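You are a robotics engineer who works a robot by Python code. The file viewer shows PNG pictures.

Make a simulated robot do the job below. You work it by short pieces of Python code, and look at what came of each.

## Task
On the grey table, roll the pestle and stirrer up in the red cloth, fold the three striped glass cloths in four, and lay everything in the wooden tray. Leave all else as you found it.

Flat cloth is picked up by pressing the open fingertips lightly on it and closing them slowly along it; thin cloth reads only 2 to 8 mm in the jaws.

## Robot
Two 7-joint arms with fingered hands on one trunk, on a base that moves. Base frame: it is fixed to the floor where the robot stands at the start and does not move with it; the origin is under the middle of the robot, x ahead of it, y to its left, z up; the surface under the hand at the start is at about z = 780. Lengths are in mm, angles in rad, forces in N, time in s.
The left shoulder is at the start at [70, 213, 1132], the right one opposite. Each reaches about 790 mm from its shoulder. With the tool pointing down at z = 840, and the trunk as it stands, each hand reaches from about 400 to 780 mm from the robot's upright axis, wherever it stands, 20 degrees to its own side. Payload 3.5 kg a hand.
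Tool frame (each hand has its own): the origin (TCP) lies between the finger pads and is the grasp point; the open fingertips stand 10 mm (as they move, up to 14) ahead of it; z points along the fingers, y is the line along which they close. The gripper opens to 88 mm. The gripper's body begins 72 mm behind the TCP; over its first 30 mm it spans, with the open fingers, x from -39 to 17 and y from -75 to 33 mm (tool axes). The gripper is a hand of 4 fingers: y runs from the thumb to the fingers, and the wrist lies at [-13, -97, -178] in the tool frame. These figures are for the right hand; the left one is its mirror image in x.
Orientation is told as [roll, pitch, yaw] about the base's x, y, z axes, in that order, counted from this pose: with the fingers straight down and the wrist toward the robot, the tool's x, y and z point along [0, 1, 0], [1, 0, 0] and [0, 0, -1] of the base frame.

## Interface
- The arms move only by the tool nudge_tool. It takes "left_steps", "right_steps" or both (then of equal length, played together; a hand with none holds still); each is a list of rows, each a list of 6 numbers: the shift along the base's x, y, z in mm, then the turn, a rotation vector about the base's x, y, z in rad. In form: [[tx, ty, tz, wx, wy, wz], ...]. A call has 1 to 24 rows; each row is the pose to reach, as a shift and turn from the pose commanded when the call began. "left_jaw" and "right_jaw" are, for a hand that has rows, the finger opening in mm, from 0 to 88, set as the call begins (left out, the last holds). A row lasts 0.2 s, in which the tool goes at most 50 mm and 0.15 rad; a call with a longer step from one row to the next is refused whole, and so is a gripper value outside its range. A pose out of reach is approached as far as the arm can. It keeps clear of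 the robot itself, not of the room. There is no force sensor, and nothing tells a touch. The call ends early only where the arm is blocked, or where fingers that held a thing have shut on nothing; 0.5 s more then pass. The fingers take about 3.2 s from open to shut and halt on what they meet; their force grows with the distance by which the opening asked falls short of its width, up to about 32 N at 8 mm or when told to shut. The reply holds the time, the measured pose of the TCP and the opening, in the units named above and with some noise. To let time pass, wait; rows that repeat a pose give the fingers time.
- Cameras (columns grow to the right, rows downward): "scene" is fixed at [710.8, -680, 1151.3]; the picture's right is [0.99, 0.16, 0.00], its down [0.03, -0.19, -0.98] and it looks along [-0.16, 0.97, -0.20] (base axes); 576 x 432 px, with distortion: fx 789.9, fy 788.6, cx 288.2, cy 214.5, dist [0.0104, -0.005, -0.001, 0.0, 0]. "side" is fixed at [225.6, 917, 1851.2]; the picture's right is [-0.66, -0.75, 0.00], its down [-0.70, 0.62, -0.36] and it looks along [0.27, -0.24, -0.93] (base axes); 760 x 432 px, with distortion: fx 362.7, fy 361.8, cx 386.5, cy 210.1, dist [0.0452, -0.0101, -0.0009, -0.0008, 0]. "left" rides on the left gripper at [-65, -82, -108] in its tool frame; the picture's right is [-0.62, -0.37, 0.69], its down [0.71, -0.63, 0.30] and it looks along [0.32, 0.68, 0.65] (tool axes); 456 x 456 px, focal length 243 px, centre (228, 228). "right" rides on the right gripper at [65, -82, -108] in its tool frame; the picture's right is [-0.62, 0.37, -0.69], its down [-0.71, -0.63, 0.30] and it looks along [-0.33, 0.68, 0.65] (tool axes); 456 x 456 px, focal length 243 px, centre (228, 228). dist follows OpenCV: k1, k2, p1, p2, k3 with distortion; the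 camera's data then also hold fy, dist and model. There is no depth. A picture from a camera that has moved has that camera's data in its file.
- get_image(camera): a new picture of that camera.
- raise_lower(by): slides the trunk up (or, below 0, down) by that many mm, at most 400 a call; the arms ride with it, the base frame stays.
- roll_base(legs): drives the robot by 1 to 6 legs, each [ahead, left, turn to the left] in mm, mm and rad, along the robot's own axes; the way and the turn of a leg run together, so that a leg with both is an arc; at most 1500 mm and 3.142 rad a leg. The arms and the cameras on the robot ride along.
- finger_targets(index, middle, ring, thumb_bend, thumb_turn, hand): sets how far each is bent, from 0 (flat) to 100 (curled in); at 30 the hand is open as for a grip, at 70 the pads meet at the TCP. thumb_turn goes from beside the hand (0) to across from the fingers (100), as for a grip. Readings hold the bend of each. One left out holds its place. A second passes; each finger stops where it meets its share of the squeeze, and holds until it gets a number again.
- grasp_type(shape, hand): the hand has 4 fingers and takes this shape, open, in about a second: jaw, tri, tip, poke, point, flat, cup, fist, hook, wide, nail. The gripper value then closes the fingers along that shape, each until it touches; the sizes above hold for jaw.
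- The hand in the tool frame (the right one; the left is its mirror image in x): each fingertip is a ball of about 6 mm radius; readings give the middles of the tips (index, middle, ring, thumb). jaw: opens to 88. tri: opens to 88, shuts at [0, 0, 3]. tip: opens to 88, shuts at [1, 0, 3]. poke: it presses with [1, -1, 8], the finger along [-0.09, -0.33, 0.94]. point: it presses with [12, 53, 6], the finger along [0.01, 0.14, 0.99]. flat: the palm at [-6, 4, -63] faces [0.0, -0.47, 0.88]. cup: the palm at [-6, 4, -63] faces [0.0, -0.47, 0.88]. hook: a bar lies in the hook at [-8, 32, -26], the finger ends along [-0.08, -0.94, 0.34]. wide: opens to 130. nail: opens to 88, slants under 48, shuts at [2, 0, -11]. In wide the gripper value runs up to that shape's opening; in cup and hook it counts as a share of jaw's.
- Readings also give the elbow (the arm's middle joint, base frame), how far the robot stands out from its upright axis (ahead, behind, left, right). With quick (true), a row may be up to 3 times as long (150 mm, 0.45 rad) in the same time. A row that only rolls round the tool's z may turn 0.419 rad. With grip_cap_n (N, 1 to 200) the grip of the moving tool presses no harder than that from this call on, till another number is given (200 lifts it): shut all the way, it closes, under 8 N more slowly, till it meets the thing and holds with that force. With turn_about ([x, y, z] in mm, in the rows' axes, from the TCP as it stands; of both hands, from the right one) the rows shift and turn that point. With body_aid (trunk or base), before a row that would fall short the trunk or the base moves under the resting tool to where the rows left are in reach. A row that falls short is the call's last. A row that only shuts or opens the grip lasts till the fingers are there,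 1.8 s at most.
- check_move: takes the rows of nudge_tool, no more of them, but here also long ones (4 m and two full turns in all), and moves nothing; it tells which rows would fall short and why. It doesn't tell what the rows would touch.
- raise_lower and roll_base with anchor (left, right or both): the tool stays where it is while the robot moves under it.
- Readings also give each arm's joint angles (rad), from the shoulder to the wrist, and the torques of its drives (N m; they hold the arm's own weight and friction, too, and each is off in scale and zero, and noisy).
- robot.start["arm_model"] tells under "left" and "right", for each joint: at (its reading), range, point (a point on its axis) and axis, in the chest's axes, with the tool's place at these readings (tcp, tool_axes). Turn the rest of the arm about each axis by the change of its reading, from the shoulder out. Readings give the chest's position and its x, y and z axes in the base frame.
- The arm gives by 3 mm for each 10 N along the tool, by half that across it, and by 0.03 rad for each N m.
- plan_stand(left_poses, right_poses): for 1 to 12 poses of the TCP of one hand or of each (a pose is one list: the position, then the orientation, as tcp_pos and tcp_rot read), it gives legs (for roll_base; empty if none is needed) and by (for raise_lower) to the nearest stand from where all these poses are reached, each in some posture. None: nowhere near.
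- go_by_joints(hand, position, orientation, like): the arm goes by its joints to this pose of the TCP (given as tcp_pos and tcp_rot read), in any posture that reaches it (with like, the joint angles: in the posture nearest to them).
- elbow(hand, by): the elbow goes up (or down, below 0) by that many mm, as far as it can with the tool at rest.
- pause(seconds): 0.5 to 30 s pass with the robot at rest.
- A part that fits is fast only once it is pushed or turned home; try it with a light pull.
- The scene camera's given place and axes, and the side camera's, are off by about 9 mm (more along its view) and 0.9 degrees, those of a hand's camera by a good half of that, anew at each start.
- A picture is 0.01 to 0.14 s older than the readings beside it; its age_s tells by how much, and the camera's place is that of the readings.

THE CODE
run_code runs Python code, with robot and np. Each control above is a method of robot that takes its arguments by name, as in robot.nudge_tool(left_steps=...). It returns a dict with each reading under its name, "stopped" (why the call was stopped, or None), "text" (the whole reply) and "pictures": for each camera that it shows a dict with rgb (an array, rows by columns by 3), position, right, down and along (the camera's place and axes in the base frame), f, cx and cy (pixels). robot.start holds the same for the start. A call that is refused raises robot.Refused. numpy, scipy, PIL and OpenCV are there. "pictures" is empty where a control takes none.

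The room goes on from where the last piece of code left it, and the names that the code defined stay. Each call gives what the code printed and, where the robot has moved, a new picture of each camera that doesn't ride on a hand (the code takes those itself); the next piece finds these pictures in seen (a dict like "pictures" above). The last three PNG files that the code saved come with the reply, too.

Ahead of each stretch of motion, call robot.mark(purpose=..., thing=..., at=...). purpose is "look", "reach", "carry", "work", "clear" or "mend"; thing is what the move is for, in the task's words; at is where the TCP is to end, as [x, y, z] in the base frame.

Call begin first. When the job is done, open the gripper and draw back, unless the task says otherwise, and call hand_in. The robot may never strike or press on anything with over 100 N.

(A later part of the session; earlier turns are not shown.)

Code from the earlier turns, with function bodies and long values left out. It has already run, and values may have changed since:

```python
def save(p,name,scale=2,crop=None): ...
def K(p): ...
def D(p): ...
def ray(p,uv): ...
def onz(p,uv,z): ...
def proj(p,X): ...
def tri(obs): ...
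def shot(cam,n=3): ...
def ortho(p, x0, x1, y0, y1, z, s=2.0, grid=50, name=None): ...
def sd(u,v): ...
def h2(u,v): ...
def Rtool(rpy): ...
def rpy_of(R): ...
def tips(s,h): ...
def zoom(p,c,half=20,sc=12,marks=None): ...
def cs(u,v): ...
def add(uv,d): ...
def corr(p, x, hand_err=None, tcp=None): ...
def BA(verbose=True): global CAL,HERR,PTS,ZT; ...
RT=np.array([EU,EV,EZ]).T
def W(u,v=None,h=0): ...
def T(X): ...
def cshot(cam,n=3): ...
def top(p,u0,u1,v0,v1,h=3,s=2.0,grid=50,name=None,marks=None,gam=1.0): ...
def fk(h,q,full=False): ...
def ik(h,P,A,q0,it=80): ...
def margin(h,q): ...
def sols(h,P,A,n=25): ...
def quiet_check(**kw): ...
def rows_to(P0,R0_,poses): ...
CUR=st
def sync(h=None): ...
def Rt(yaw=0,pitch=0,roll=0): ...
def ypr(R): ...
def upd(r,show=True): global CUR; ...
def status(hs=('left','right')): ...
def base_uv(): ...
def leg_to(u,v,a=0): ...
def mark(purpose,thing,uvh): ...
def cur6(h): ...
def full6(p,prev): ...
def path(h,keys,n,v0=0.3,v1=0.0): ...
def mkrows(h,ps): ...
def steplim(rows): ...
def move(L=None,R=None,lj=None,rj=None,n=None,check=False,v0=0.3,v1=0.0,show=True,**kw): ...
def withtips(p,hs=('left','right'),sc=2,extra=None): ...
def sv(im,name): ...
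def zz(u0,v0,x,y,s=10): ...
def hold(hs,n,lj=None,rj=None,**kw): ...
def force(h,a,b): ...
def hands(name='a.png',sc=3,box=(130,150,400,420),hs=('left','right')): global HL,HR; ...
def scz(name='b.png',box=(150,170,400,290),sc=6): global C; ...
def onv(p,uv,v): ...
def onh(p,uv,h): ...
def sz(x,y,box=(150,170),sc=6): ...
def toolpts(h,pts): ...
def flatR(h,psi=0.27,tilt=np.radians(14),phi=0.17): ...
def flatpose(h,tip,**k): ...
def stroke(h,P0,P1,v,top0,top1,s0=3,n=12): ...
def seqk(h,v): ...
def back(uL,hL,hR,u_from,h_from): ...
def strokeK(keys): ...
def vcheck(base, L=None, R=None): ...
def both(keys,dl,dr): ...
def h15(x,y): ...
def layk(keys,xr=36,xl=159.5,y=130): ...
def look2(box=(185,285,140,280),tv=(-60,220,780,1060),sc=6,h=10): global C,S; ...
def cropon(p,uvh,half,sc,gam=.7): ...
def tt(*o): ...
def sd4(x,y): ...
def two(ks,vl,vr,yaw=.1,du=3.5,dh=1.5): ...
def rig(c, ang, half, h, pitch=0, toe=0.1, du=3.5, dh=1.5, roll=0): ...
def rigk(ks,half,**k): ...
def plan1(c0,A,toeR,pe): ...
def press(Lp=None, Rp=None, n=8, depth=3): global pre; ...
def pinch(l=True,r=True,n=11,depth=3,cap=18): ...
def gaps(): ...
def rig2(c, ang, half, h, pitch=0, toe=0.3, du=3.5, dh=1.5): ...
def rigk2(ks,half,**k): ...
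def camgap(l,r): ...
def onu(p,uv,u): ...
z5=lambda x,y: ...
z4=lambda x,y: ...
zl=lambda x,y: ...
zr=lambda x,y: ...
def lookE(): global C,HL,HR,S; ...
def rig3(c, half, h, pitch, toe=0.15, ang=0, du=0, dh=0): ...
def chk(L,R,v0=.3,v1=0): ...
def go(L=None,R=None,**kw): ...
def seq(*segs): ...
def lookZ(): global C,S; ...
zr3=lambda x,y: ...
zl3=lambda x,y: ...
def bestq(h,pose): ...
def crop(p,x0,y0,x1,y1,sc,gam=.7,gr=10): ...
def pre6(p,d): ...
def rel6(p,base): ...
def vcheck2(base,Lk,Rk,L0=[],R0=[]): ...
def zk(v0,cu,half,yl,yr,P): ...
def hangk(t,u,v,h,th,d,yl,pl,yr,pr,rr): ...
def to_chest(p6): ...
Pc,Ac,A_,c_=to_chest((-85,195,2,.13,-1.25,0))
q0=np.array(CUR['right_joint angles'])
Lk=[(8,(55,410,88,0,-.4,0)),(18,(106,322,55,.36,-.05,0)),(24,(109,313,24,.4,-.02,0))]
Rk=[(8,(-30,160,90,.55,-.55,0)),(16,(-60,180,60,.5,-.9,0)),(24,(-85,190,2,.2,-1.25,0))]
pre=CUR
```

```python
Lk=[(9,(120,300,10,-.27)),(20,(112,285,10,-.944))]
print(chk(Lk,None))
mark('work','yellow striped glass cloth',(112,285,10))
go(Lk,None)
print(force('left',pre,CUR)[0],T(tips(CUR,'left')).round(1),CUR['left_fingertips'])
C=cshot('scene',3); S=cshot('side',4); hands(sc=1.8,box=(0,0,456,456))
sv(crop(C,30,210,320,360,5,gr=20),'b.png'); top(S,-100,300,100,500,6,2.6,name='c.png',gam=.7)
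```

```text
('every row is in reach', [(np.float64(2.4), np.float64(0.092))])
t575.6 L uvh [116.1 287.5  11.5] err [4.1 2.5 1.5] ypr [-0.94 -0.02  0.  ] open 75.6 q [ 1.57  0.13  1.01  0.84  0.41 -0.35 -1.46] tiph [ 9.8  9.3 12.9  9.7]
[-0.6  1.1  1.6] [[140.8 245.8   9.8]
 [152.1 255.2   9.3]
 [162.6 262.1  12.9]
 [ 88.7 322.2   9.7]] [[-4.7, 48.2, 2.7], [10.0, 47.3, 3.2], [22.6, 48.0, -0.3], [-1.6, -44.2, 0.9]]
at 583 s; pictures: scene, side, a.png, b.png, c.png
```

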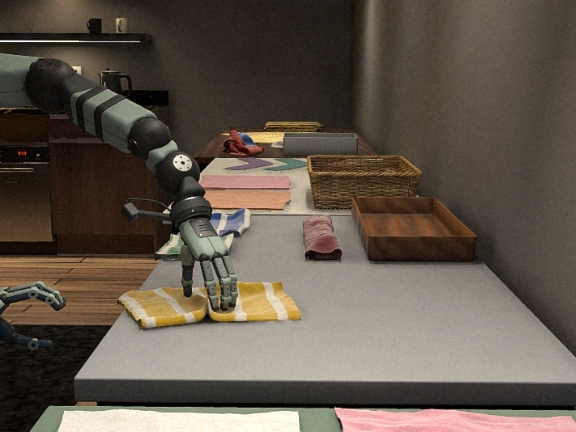

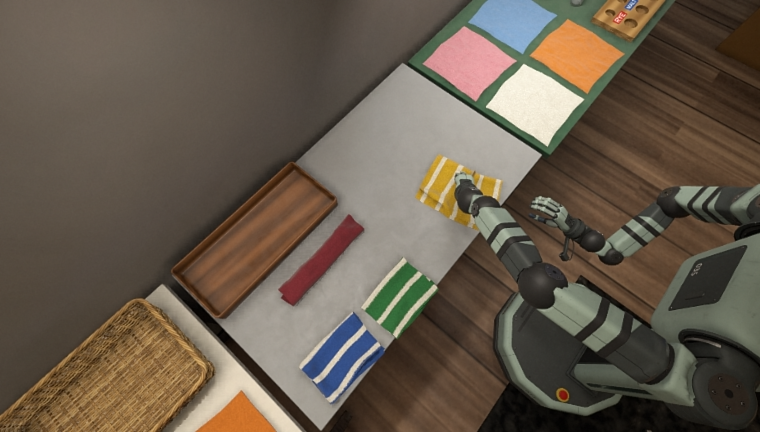

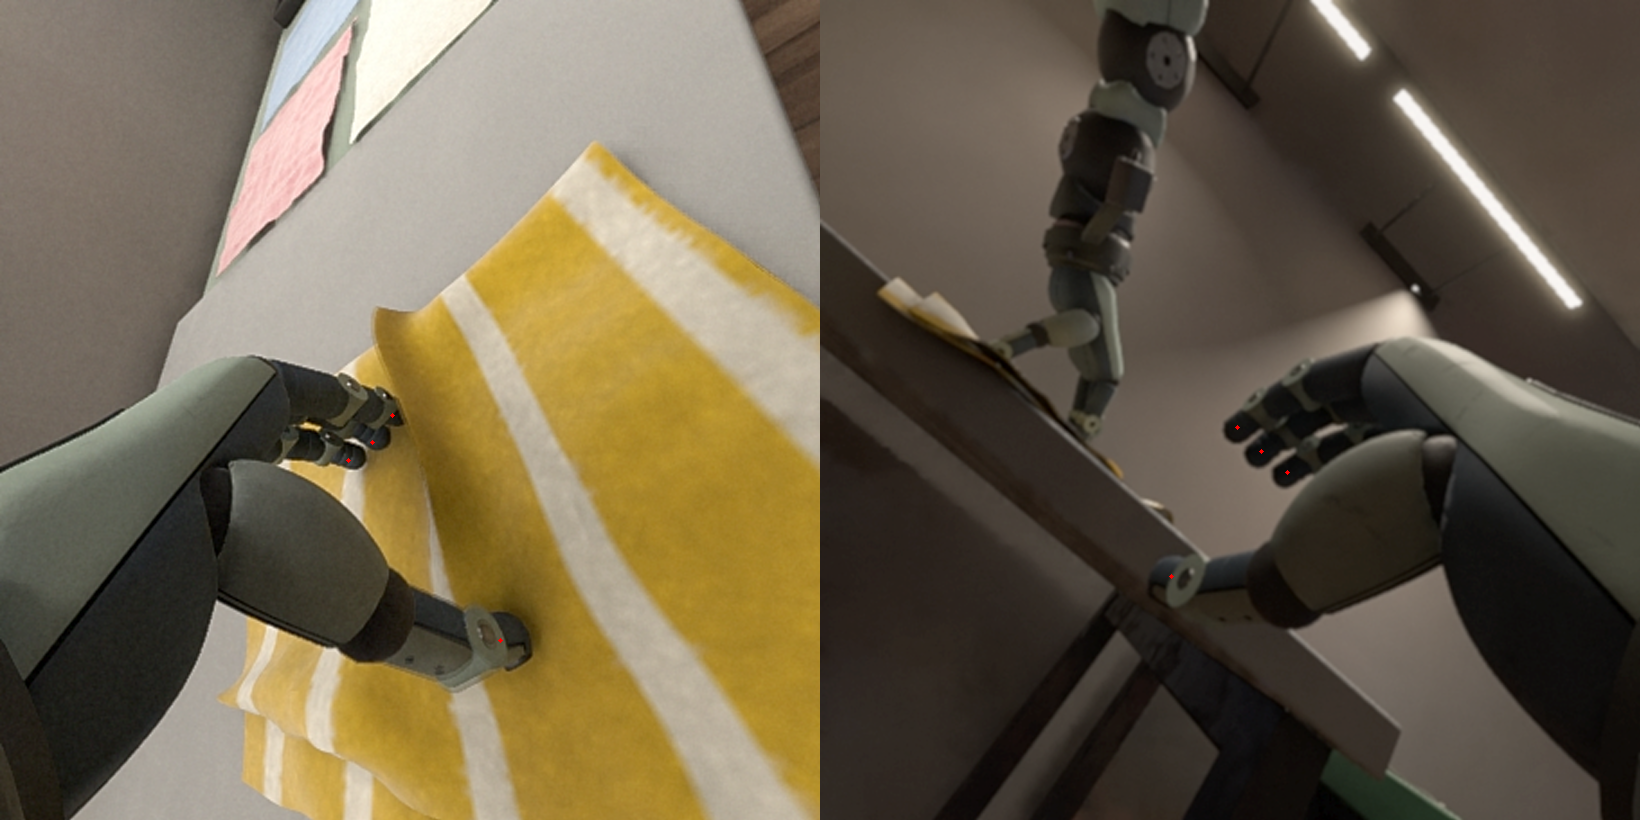

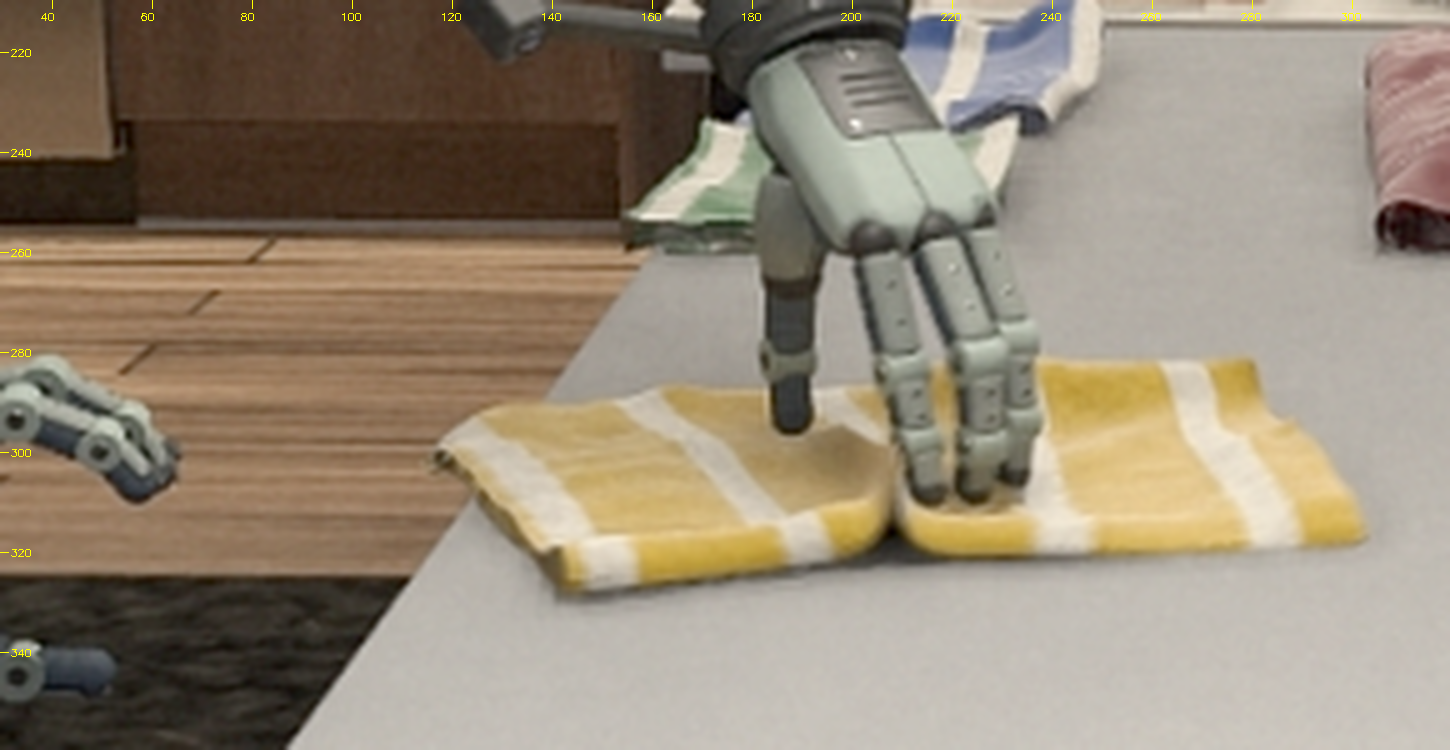

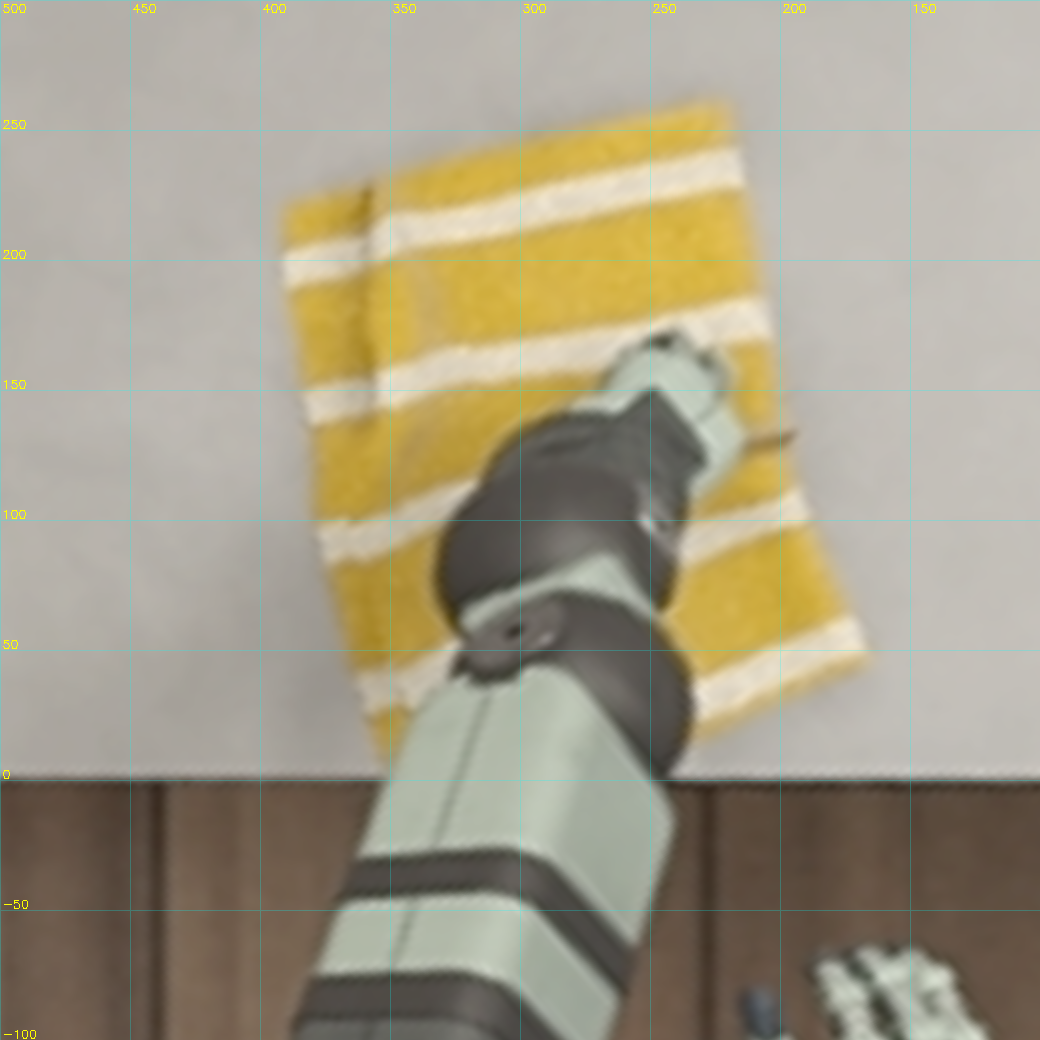

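```python
def tcp_for(tip,loc,yaw,pitch,roll=0):
    return tuple(np.array(tip,float)-(Rt(yaw,pitch,roll)@np.array(loc,float))@RT)+(yaw,pitch,roll)
l0=cur6('left'); locL=(-1.6,-44.2,0.9); thL=l0[:3]+(Rt(*l0[3:])@np.array(locL))@RT; print(thL)
Lp=tcp_for(thL+[0,0,.5],locL,-.9,-.2)
Rp=tcp_for((80,208,0),(0,-17,2),.25,-.7); print(np.round(Lp,2),np.round(Rp,2),camgap(Lp,Rp))
Lk=[(10,()),(17,Lp)]
Rk=[(6,(-50,188,52,.22,-1.1,0)),(12,(45,200,62,.25,-.82,0)),(17,(Rp[0],Rp[1],38,.25,-.7,0))]
print(chk(Lk,Rk))
mark('reach','yellow striped glass cloth',Rp)
go(Lk,Rk,rj=22,v1=.2); pre2=CUR
go(None,[(5,(None,None,13))],v0=.6)
print(force('right',pre2,CUR)[0],T(tips(CUR,'right')).round(1),CUR['right_fingertips']); print(T(tips(CUR,'left')).round(1),CUR['left_fingertips'])
```

```text
[ 84.79423868 319.837835     8.21623893]
[112.86 287.04  18.38  -0.9   -0.2    0.  ] [ 91.35 210.9   12.48   0.25  -0.7    0.  ] 119.3
('every row is in reach', [(np.float64(1.8), np.float64(0.039)), (np.float64(18.9), np.float64(0.054))])
t589.4 L uvh [116.1 290.8  18.4] err [3.2 3.8 0. ] ypr [-0.9  -0.19  0.  ] open 75.6 q [ 1.52  0.31  1.16  1.06  0.3  -0.16 -1.53] tiph [25.  23.8 28.1  9. ]
t589.4 R uvh [ 91.6 209.9  35.6] err [ 0.3 -1.  -2.4] ypr [ 0.25 -0.7  -0.  ] open 19.9 q [ 0.82  0.56  1.75  1.62 -0.49  0.66 -2.22] tiph [43.7 44.6 46.8 22.8]
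t591.6 R uvh [ 91.3 210.5  14.1] err [-0.1 -0.4  1.1] ypr [ 0.24 -0.7   0.  ] open 21.3 q [ 0.81  0.53  1.72  1.54 -0.53  0.61 -2.21] tiph [22.3 23.2 25.3  5.5]
[-3.8 -1.7  7.6] [[105.8 218.9  22.3]
 [107.6 204.9  23.2]
 [109.5 191.1  25.3]
 [ 83.4 207.8   5.5]] [[4.7, 17.6, 4.2], [-9.3, 16.9, 2.4], [-23.2, 17.2, -0.2], [-0.7, -11.9, 1.2]]
[[140.6 249.5  25.2]
 [151.4 258.1  23.9]
 [161.5 267.1  28.2]
 [ 88.  323.5   9. ]] [[-4.7, 48.2, 2.7], [9.1, 47.9, 4.0], [22.6, 48.0, -0.3], [0.1, -43.9, 1.0]]
at 592 s; pictures: scene, side
```

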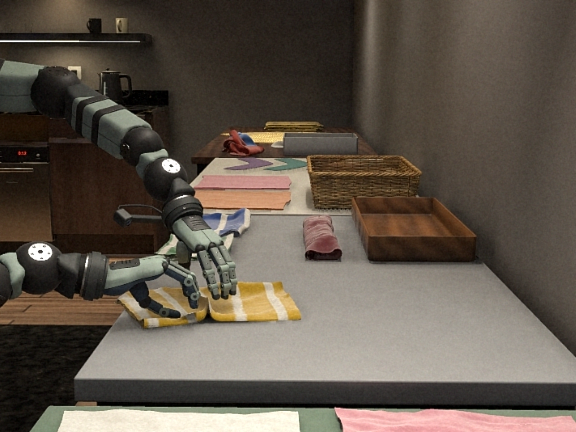

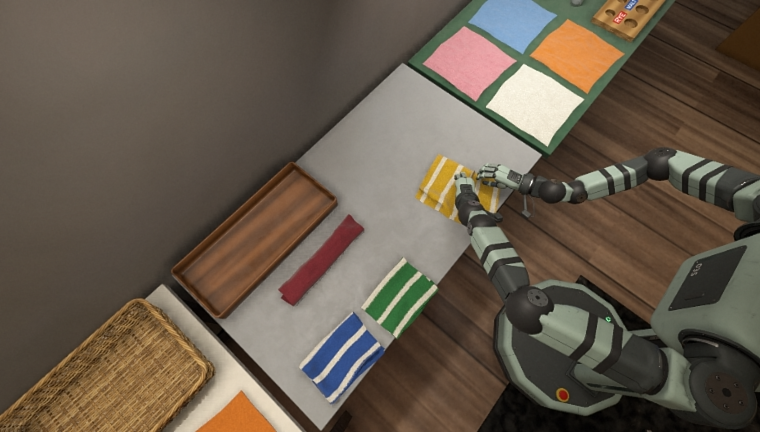

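```python
l0=cur6('left'); r0=cur6('right')
Lk=[(6,(l0[0]-3,l0[1])),(13,(l0[0]-19,l0[1]))]; Rk=[(6,(r0[0]-33,r0[1]+4)),(13,(r0[0]-66,r0[1]+10))]
mark('work','yellow striped glass cloth',(r0[0]-66,r0[1]+10,13))
go(Lk,Rk); print(T(tips(CUR,'right'))[3].round(1),T(tips(CUR,'left'))[3].round(1))
C=cshot('scene',2); S=cshot('side',2); hands(sc=1.8,box=(0,0,456,456))
sv(crop(C,30,210,320,360,5,gr=20),'b.png'); top(S,-100,300,100,500,6,2.6,name='c.png',gam=.7)
```

```text
t596.3 L uvh [ 95.3 288.7  18.3] err [ 1.5  1.7 -0.1] ypr [-0.9 -0.2  0. ] open 75.0 q [ 1.53  0.36  1.16  1.2   0.3  -0.09 -1.52] tiph [25.  23.7 28.   9. ]
t596.3 R uvh [ 28.  219.8  18.2] err [ 2.6 -1.1  5.2] ypr [ 0.24 -0.71  0.01] open 22.7 q [ 0.74  0.58  1.63  1.77 -0.79  0.7  -2.41] tiph [26.5 27.3 29.4  5.7]
[ 16.5 218.3   5.7] [ 69.2 320.8   9. ]
at 602 s; pictures: scene, side, a.png, b.png, c.png
```

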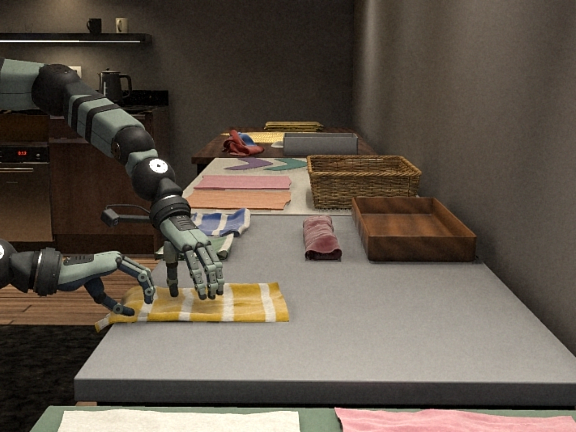

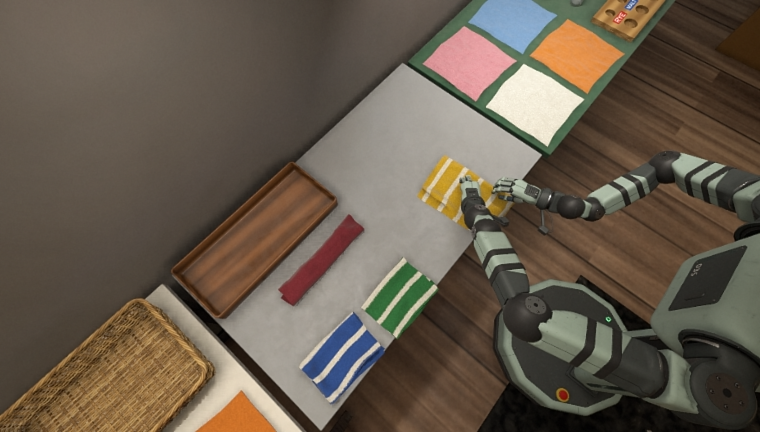

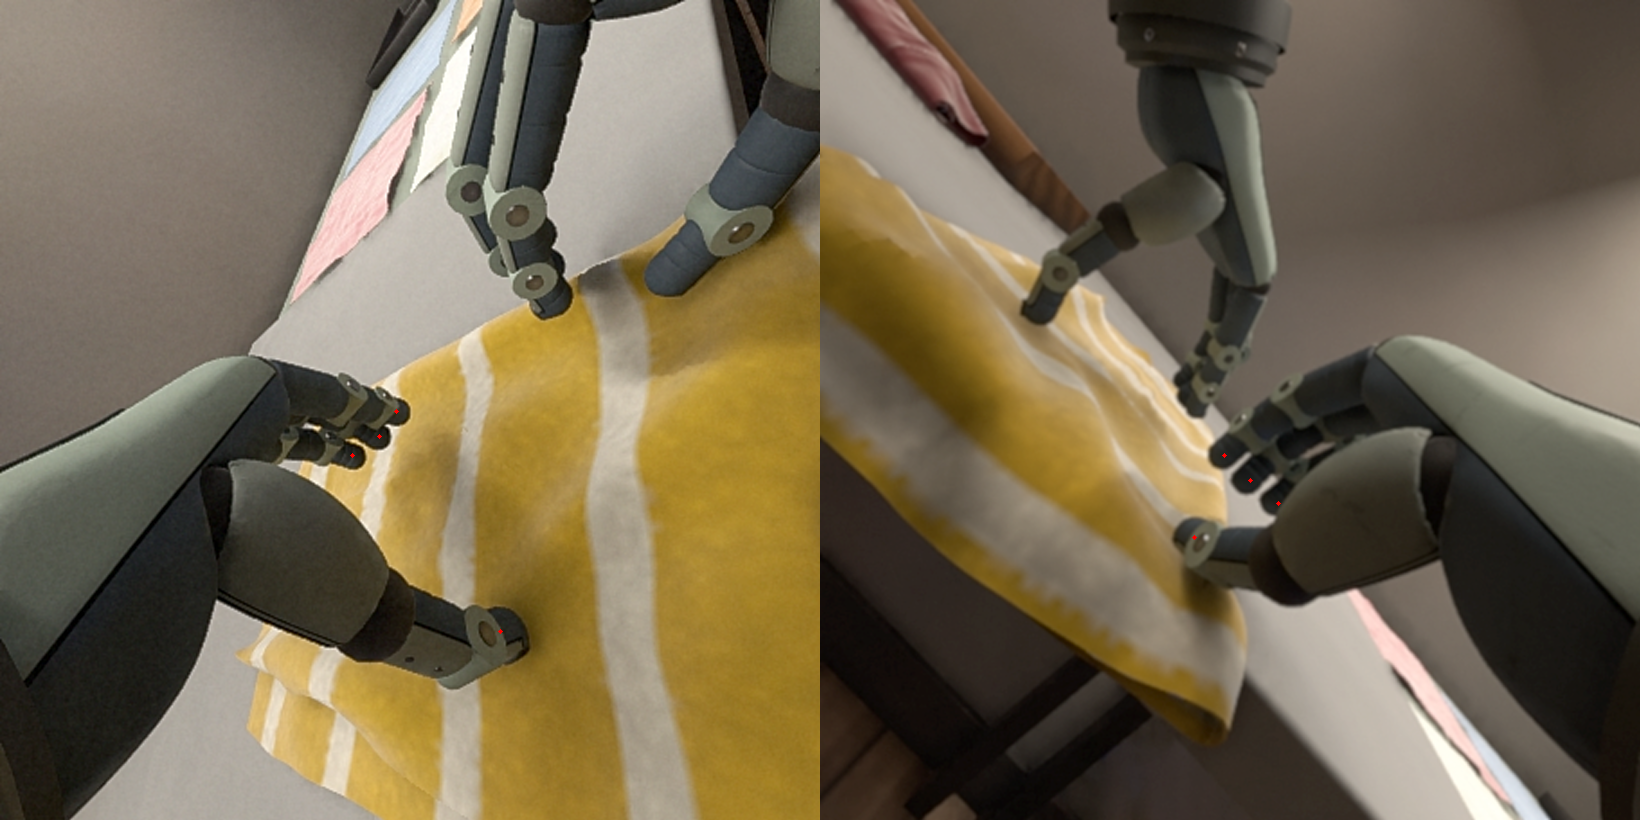

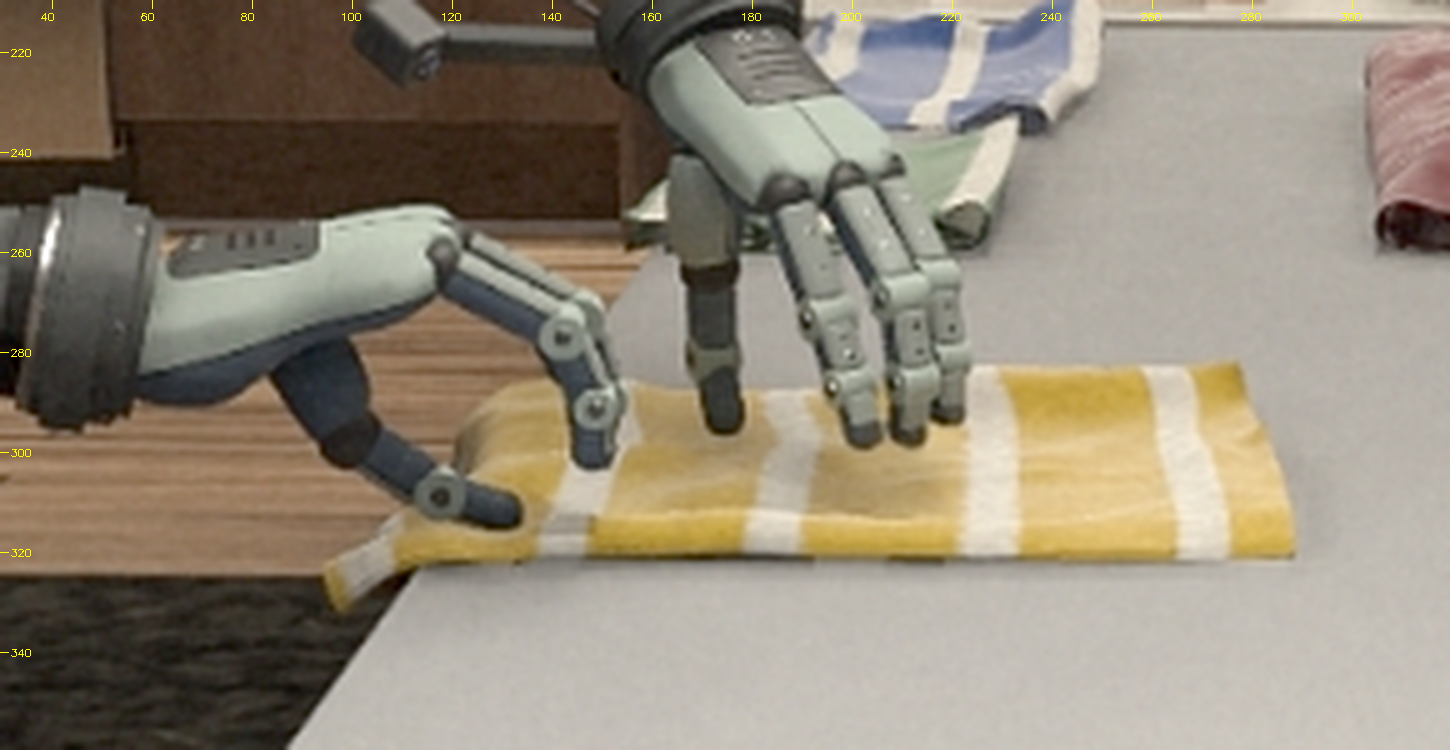

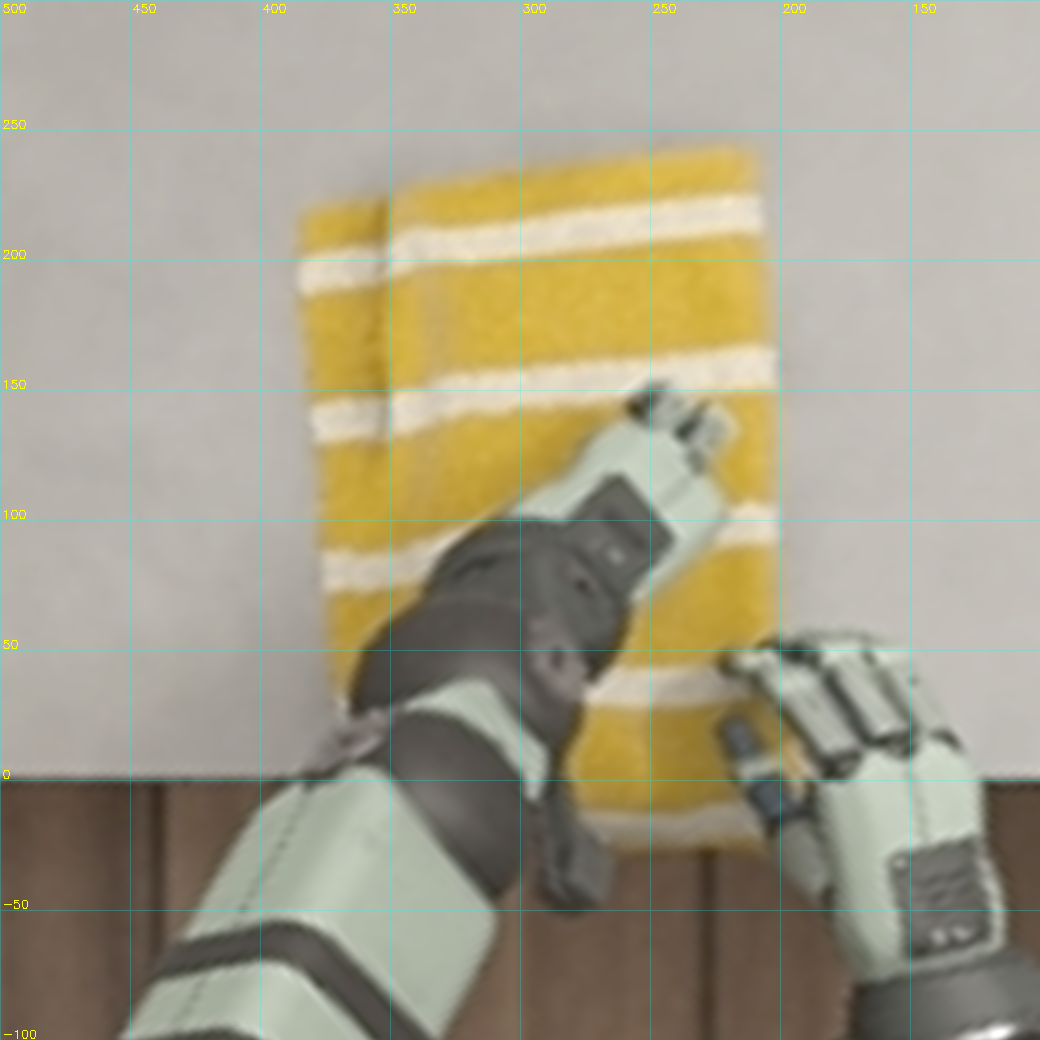

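```python
l0=cur6('left'); r0=cur6('right')
go([(5,(l0[0]+15,l0[1]-5))],[(5,(r0[0]+1,r0[1]))],show=False)
C=cshot('scene',1); sv(crop(C,30,210,320,360,5,gr=20),'c.png')
Lk=[(4,(l0[0]+13,l0[1]-3,52)),(13,(15,345,78,-.5,-.65,0)),(19,(-58,362,48,-.28,-1.05,0)),(24,(-85,362,0,-.2,-1.27,0))]
Rk=[(4,(r0[0]-3,r0[1],48)),(12,(-55,208,48,.2,-1.05,0)),(20,(-85,205,0,.16,-1.27,0)),(24,())]
PL=np.array(path('left',Lk,24)); PR=np.array(path('right',Rk,24)); print([camgap(a,b) for a,b in zip(PL,PR)][::2]); print(chk(Lk,Rk))
```

```text
[147.6, 147.8, 153.5, 163.2, 170.0, 168.1, 157.0, 146.1, 132.2, 116.1, 90.2, 75.8]
('every row is in reach', [(np.float64(16.1), np.float64(0.089)), (np.float64(13.0), np.float64(0.059))])
at 608 s; pictures: scene, side, c.png
```

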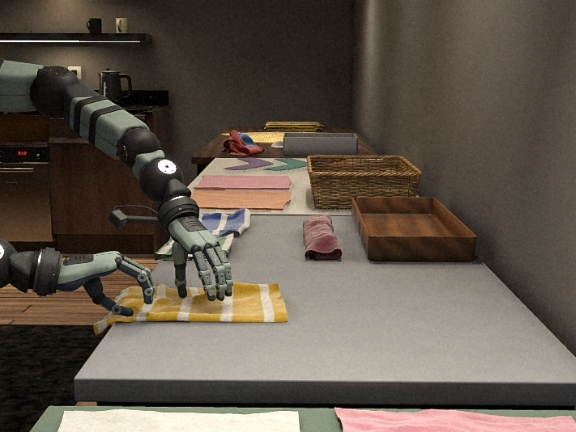

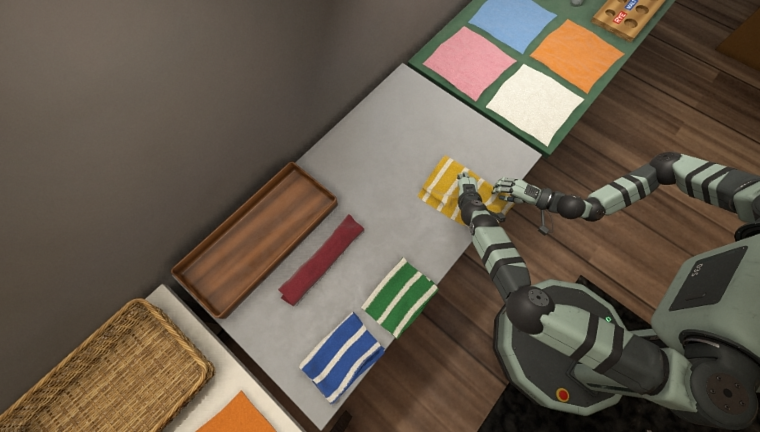

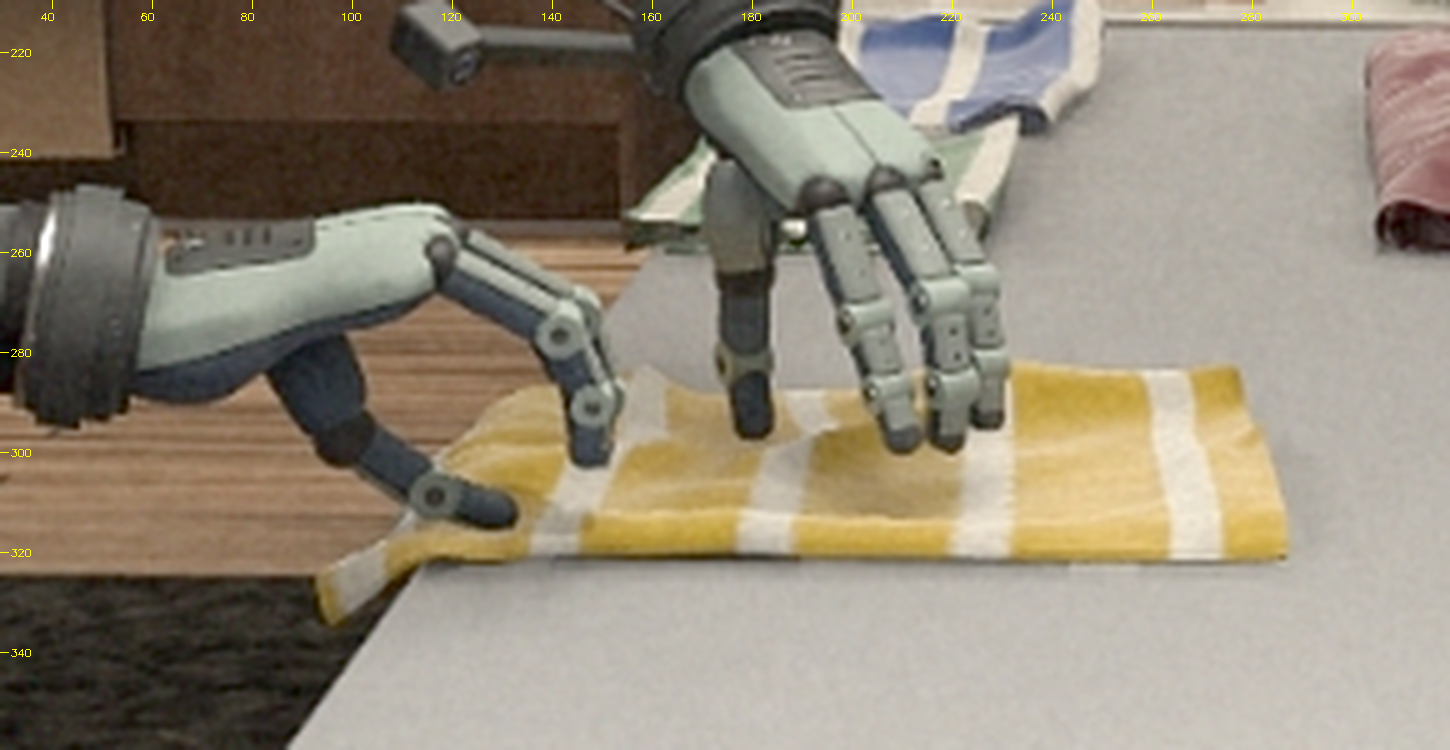

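```python
l0=cur6('left'); r0=cur6('right')
Lk=[(3,(None,None,l0[2]-1.5)),(18,())]
Rk=[(4,(r0[0]-3,r0[1],48)),(11,(-58,210,48,.18,-1.05,0)),(18,(-82,205,0,.16,-1.27,0))]
mark('reach','yellow striped glass cloth',(-17,215,0))
go(Lk,Rk,rj=50)
HR=cshot('right',2); C=cshot('scene',2); S=cshot('side',2)
sv(crop(dict(rgb=withtips(HR,['right'],1)),0,100,280,380,4,gam=.5,gr=20),'a.png'); sv(crop(C,40,260,200,370,8,gr=10),'b.png'); top(S,-100,100,150,420,0,4,name='c.png',gam=.7,grid=20)
```

```text
t613.6 L uvh [110.3 284.   18.4] err [1.5 1.9 1.5] ypr [-0.9 -0.2  0. ] open 74.8 q [ 1.52  0.31  1.15  1.08  0.29 -0.15 -1.52] tiph [25.3 24.  28.2  8. ]
t613.6 R uvh [-81.4 203.6  -2.6] err [ 0.6 -1.4 -2.6] ypr [ 0.17 -1.27 -0.01] open 50.1 q [ 0.19  0.39  1.74  1.52 -1.34 -0.23 -2.66] tiph [ 25.7  26.6  26.1 -33.6]
at 618 s; pictures: scene, side, a.png, b.png, c.png
```

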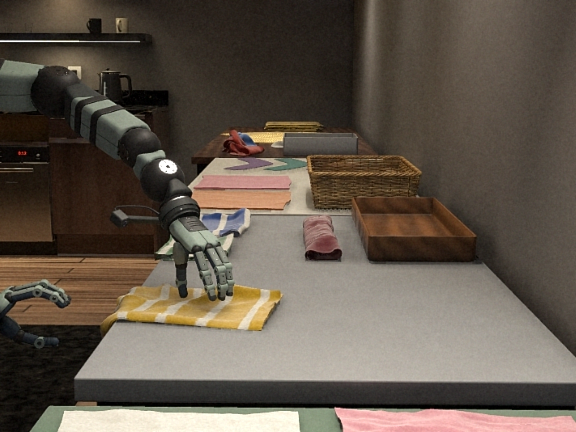

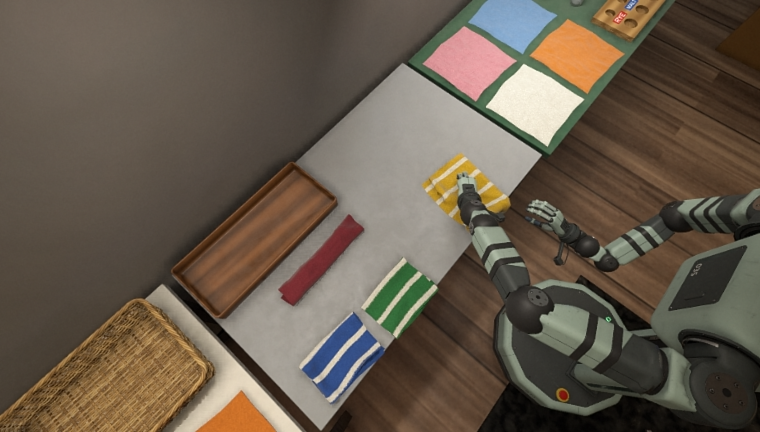

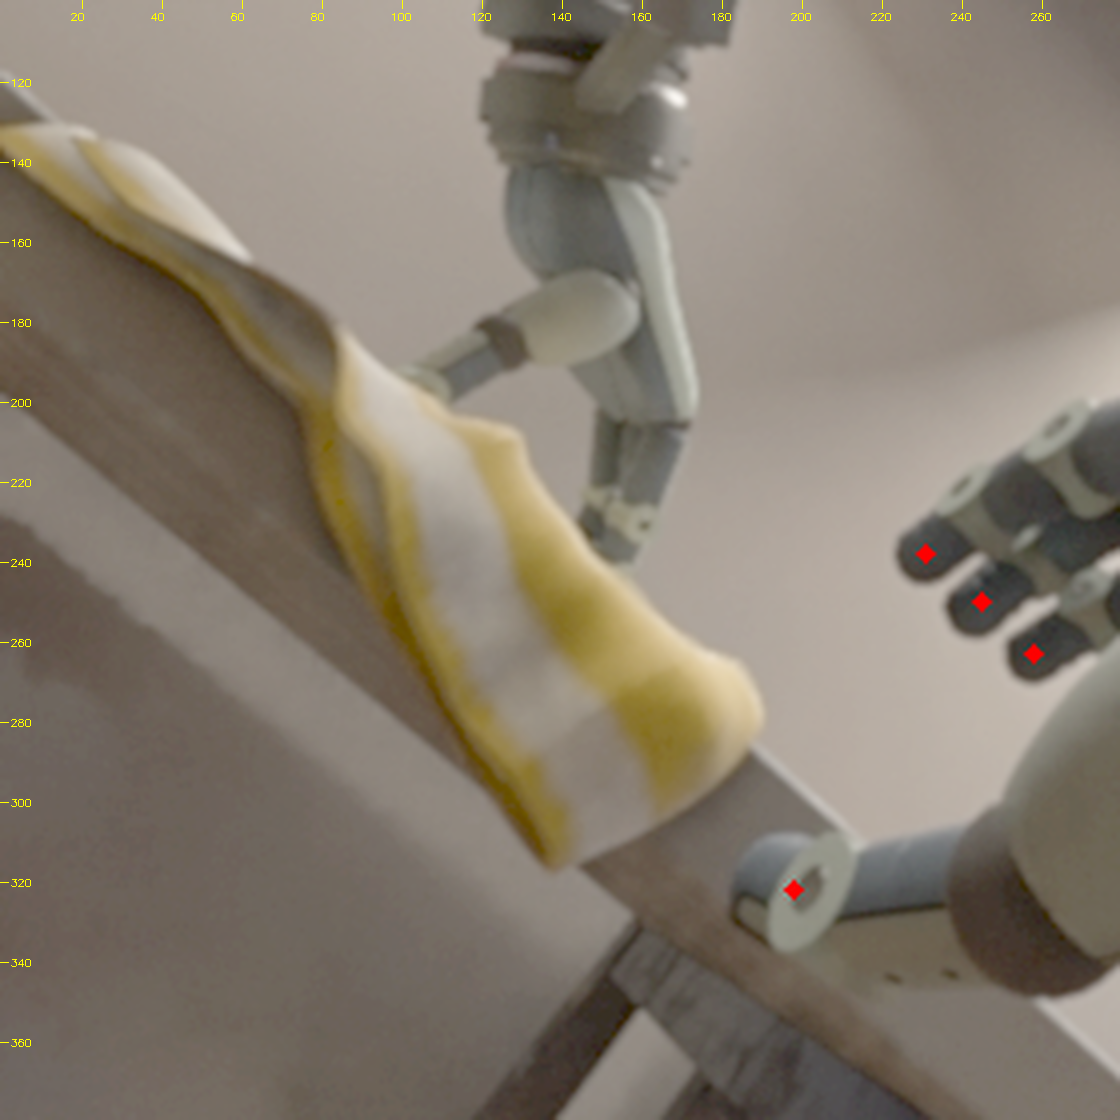

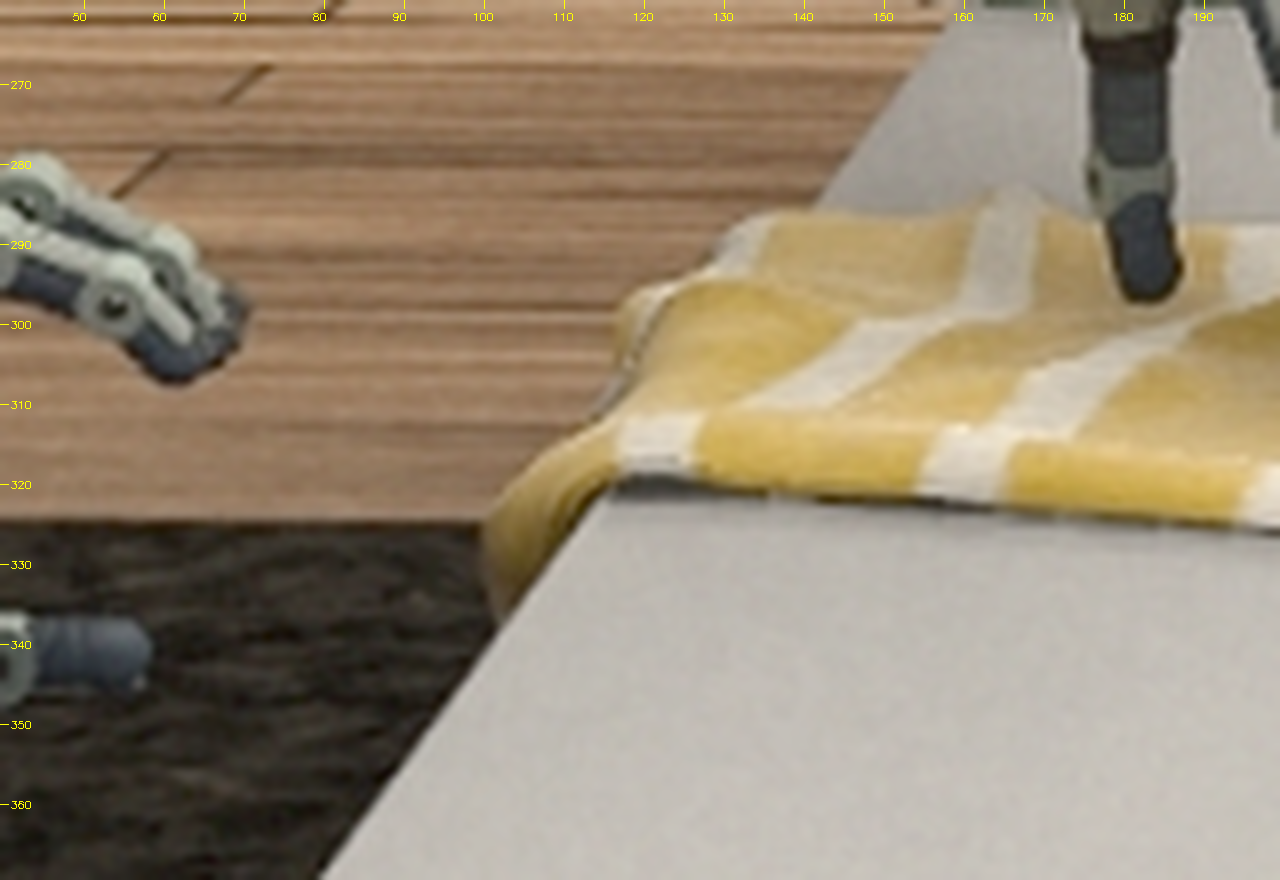

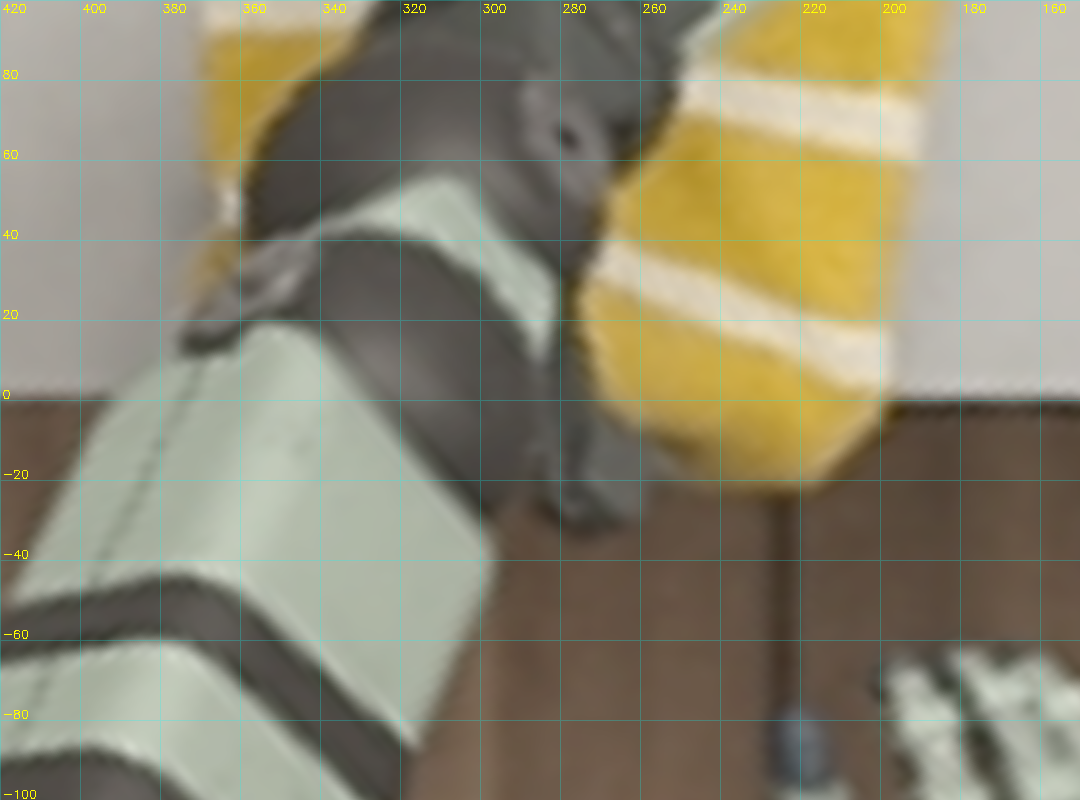

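```python
l0=cur6('left'); locL=(0,-44.2,0.9); thL=l0[:3]+(Rt(*l0[3:])@np.array(locL))@RT; print(thL)
A_1=tcp_for(thL+[0,0,1],locL,-.9,-.01); A_2=tcp_for(thL+[8,0,1],locL,-.63,-.01); print(np.round(A_1,2),np.round(A_2,2))
mark('mend','yellow striped glass cloth',A_2)
go([(4,A_1),(5,A_1),(13,A_2)],None); print(T(tips(CUR,'left')).round(1))
HR=cshot('right',2); C=cshot('scene',1); S=cshot('side',2)
sv(crop(dict(rgb=withtips(HR,['right'],1)),0,100,280,380,4,gam=.5,gr=20),'a.png'); sv(crop(C,40,260,200,370,8,gr=10),'b.png'); top(S,-100,260,150,420,0,3,name='c.png',gam=.7,grid=20)
```

```text
[ 82.04756174 315.83241095   7.21623893]
[109.52 281.22   9.56  -0.9   -0.01   0.  ] [125.75 289.8    9.56  -0.63  -0.01   0.  ]
t622.0 L uvh [130.2 292.8  11.7] err [4.4 3.  2.1] ypr [-0.63 -0.02  0.  ] open 80.9 q [ 1.56  0.13  1.12  0.87  0.53 -0.1  -1.28] tiph [ 9.8  8.5 12.9  8.9]
[[166.5 260.6   9.8]
 [176.  272.3   8.5]
 [182.3 282.8  12.9]
 [ 91.7 321.2   8.9]]
at 622 s; pictures: scene, side, a.png, b.png, c.png
```

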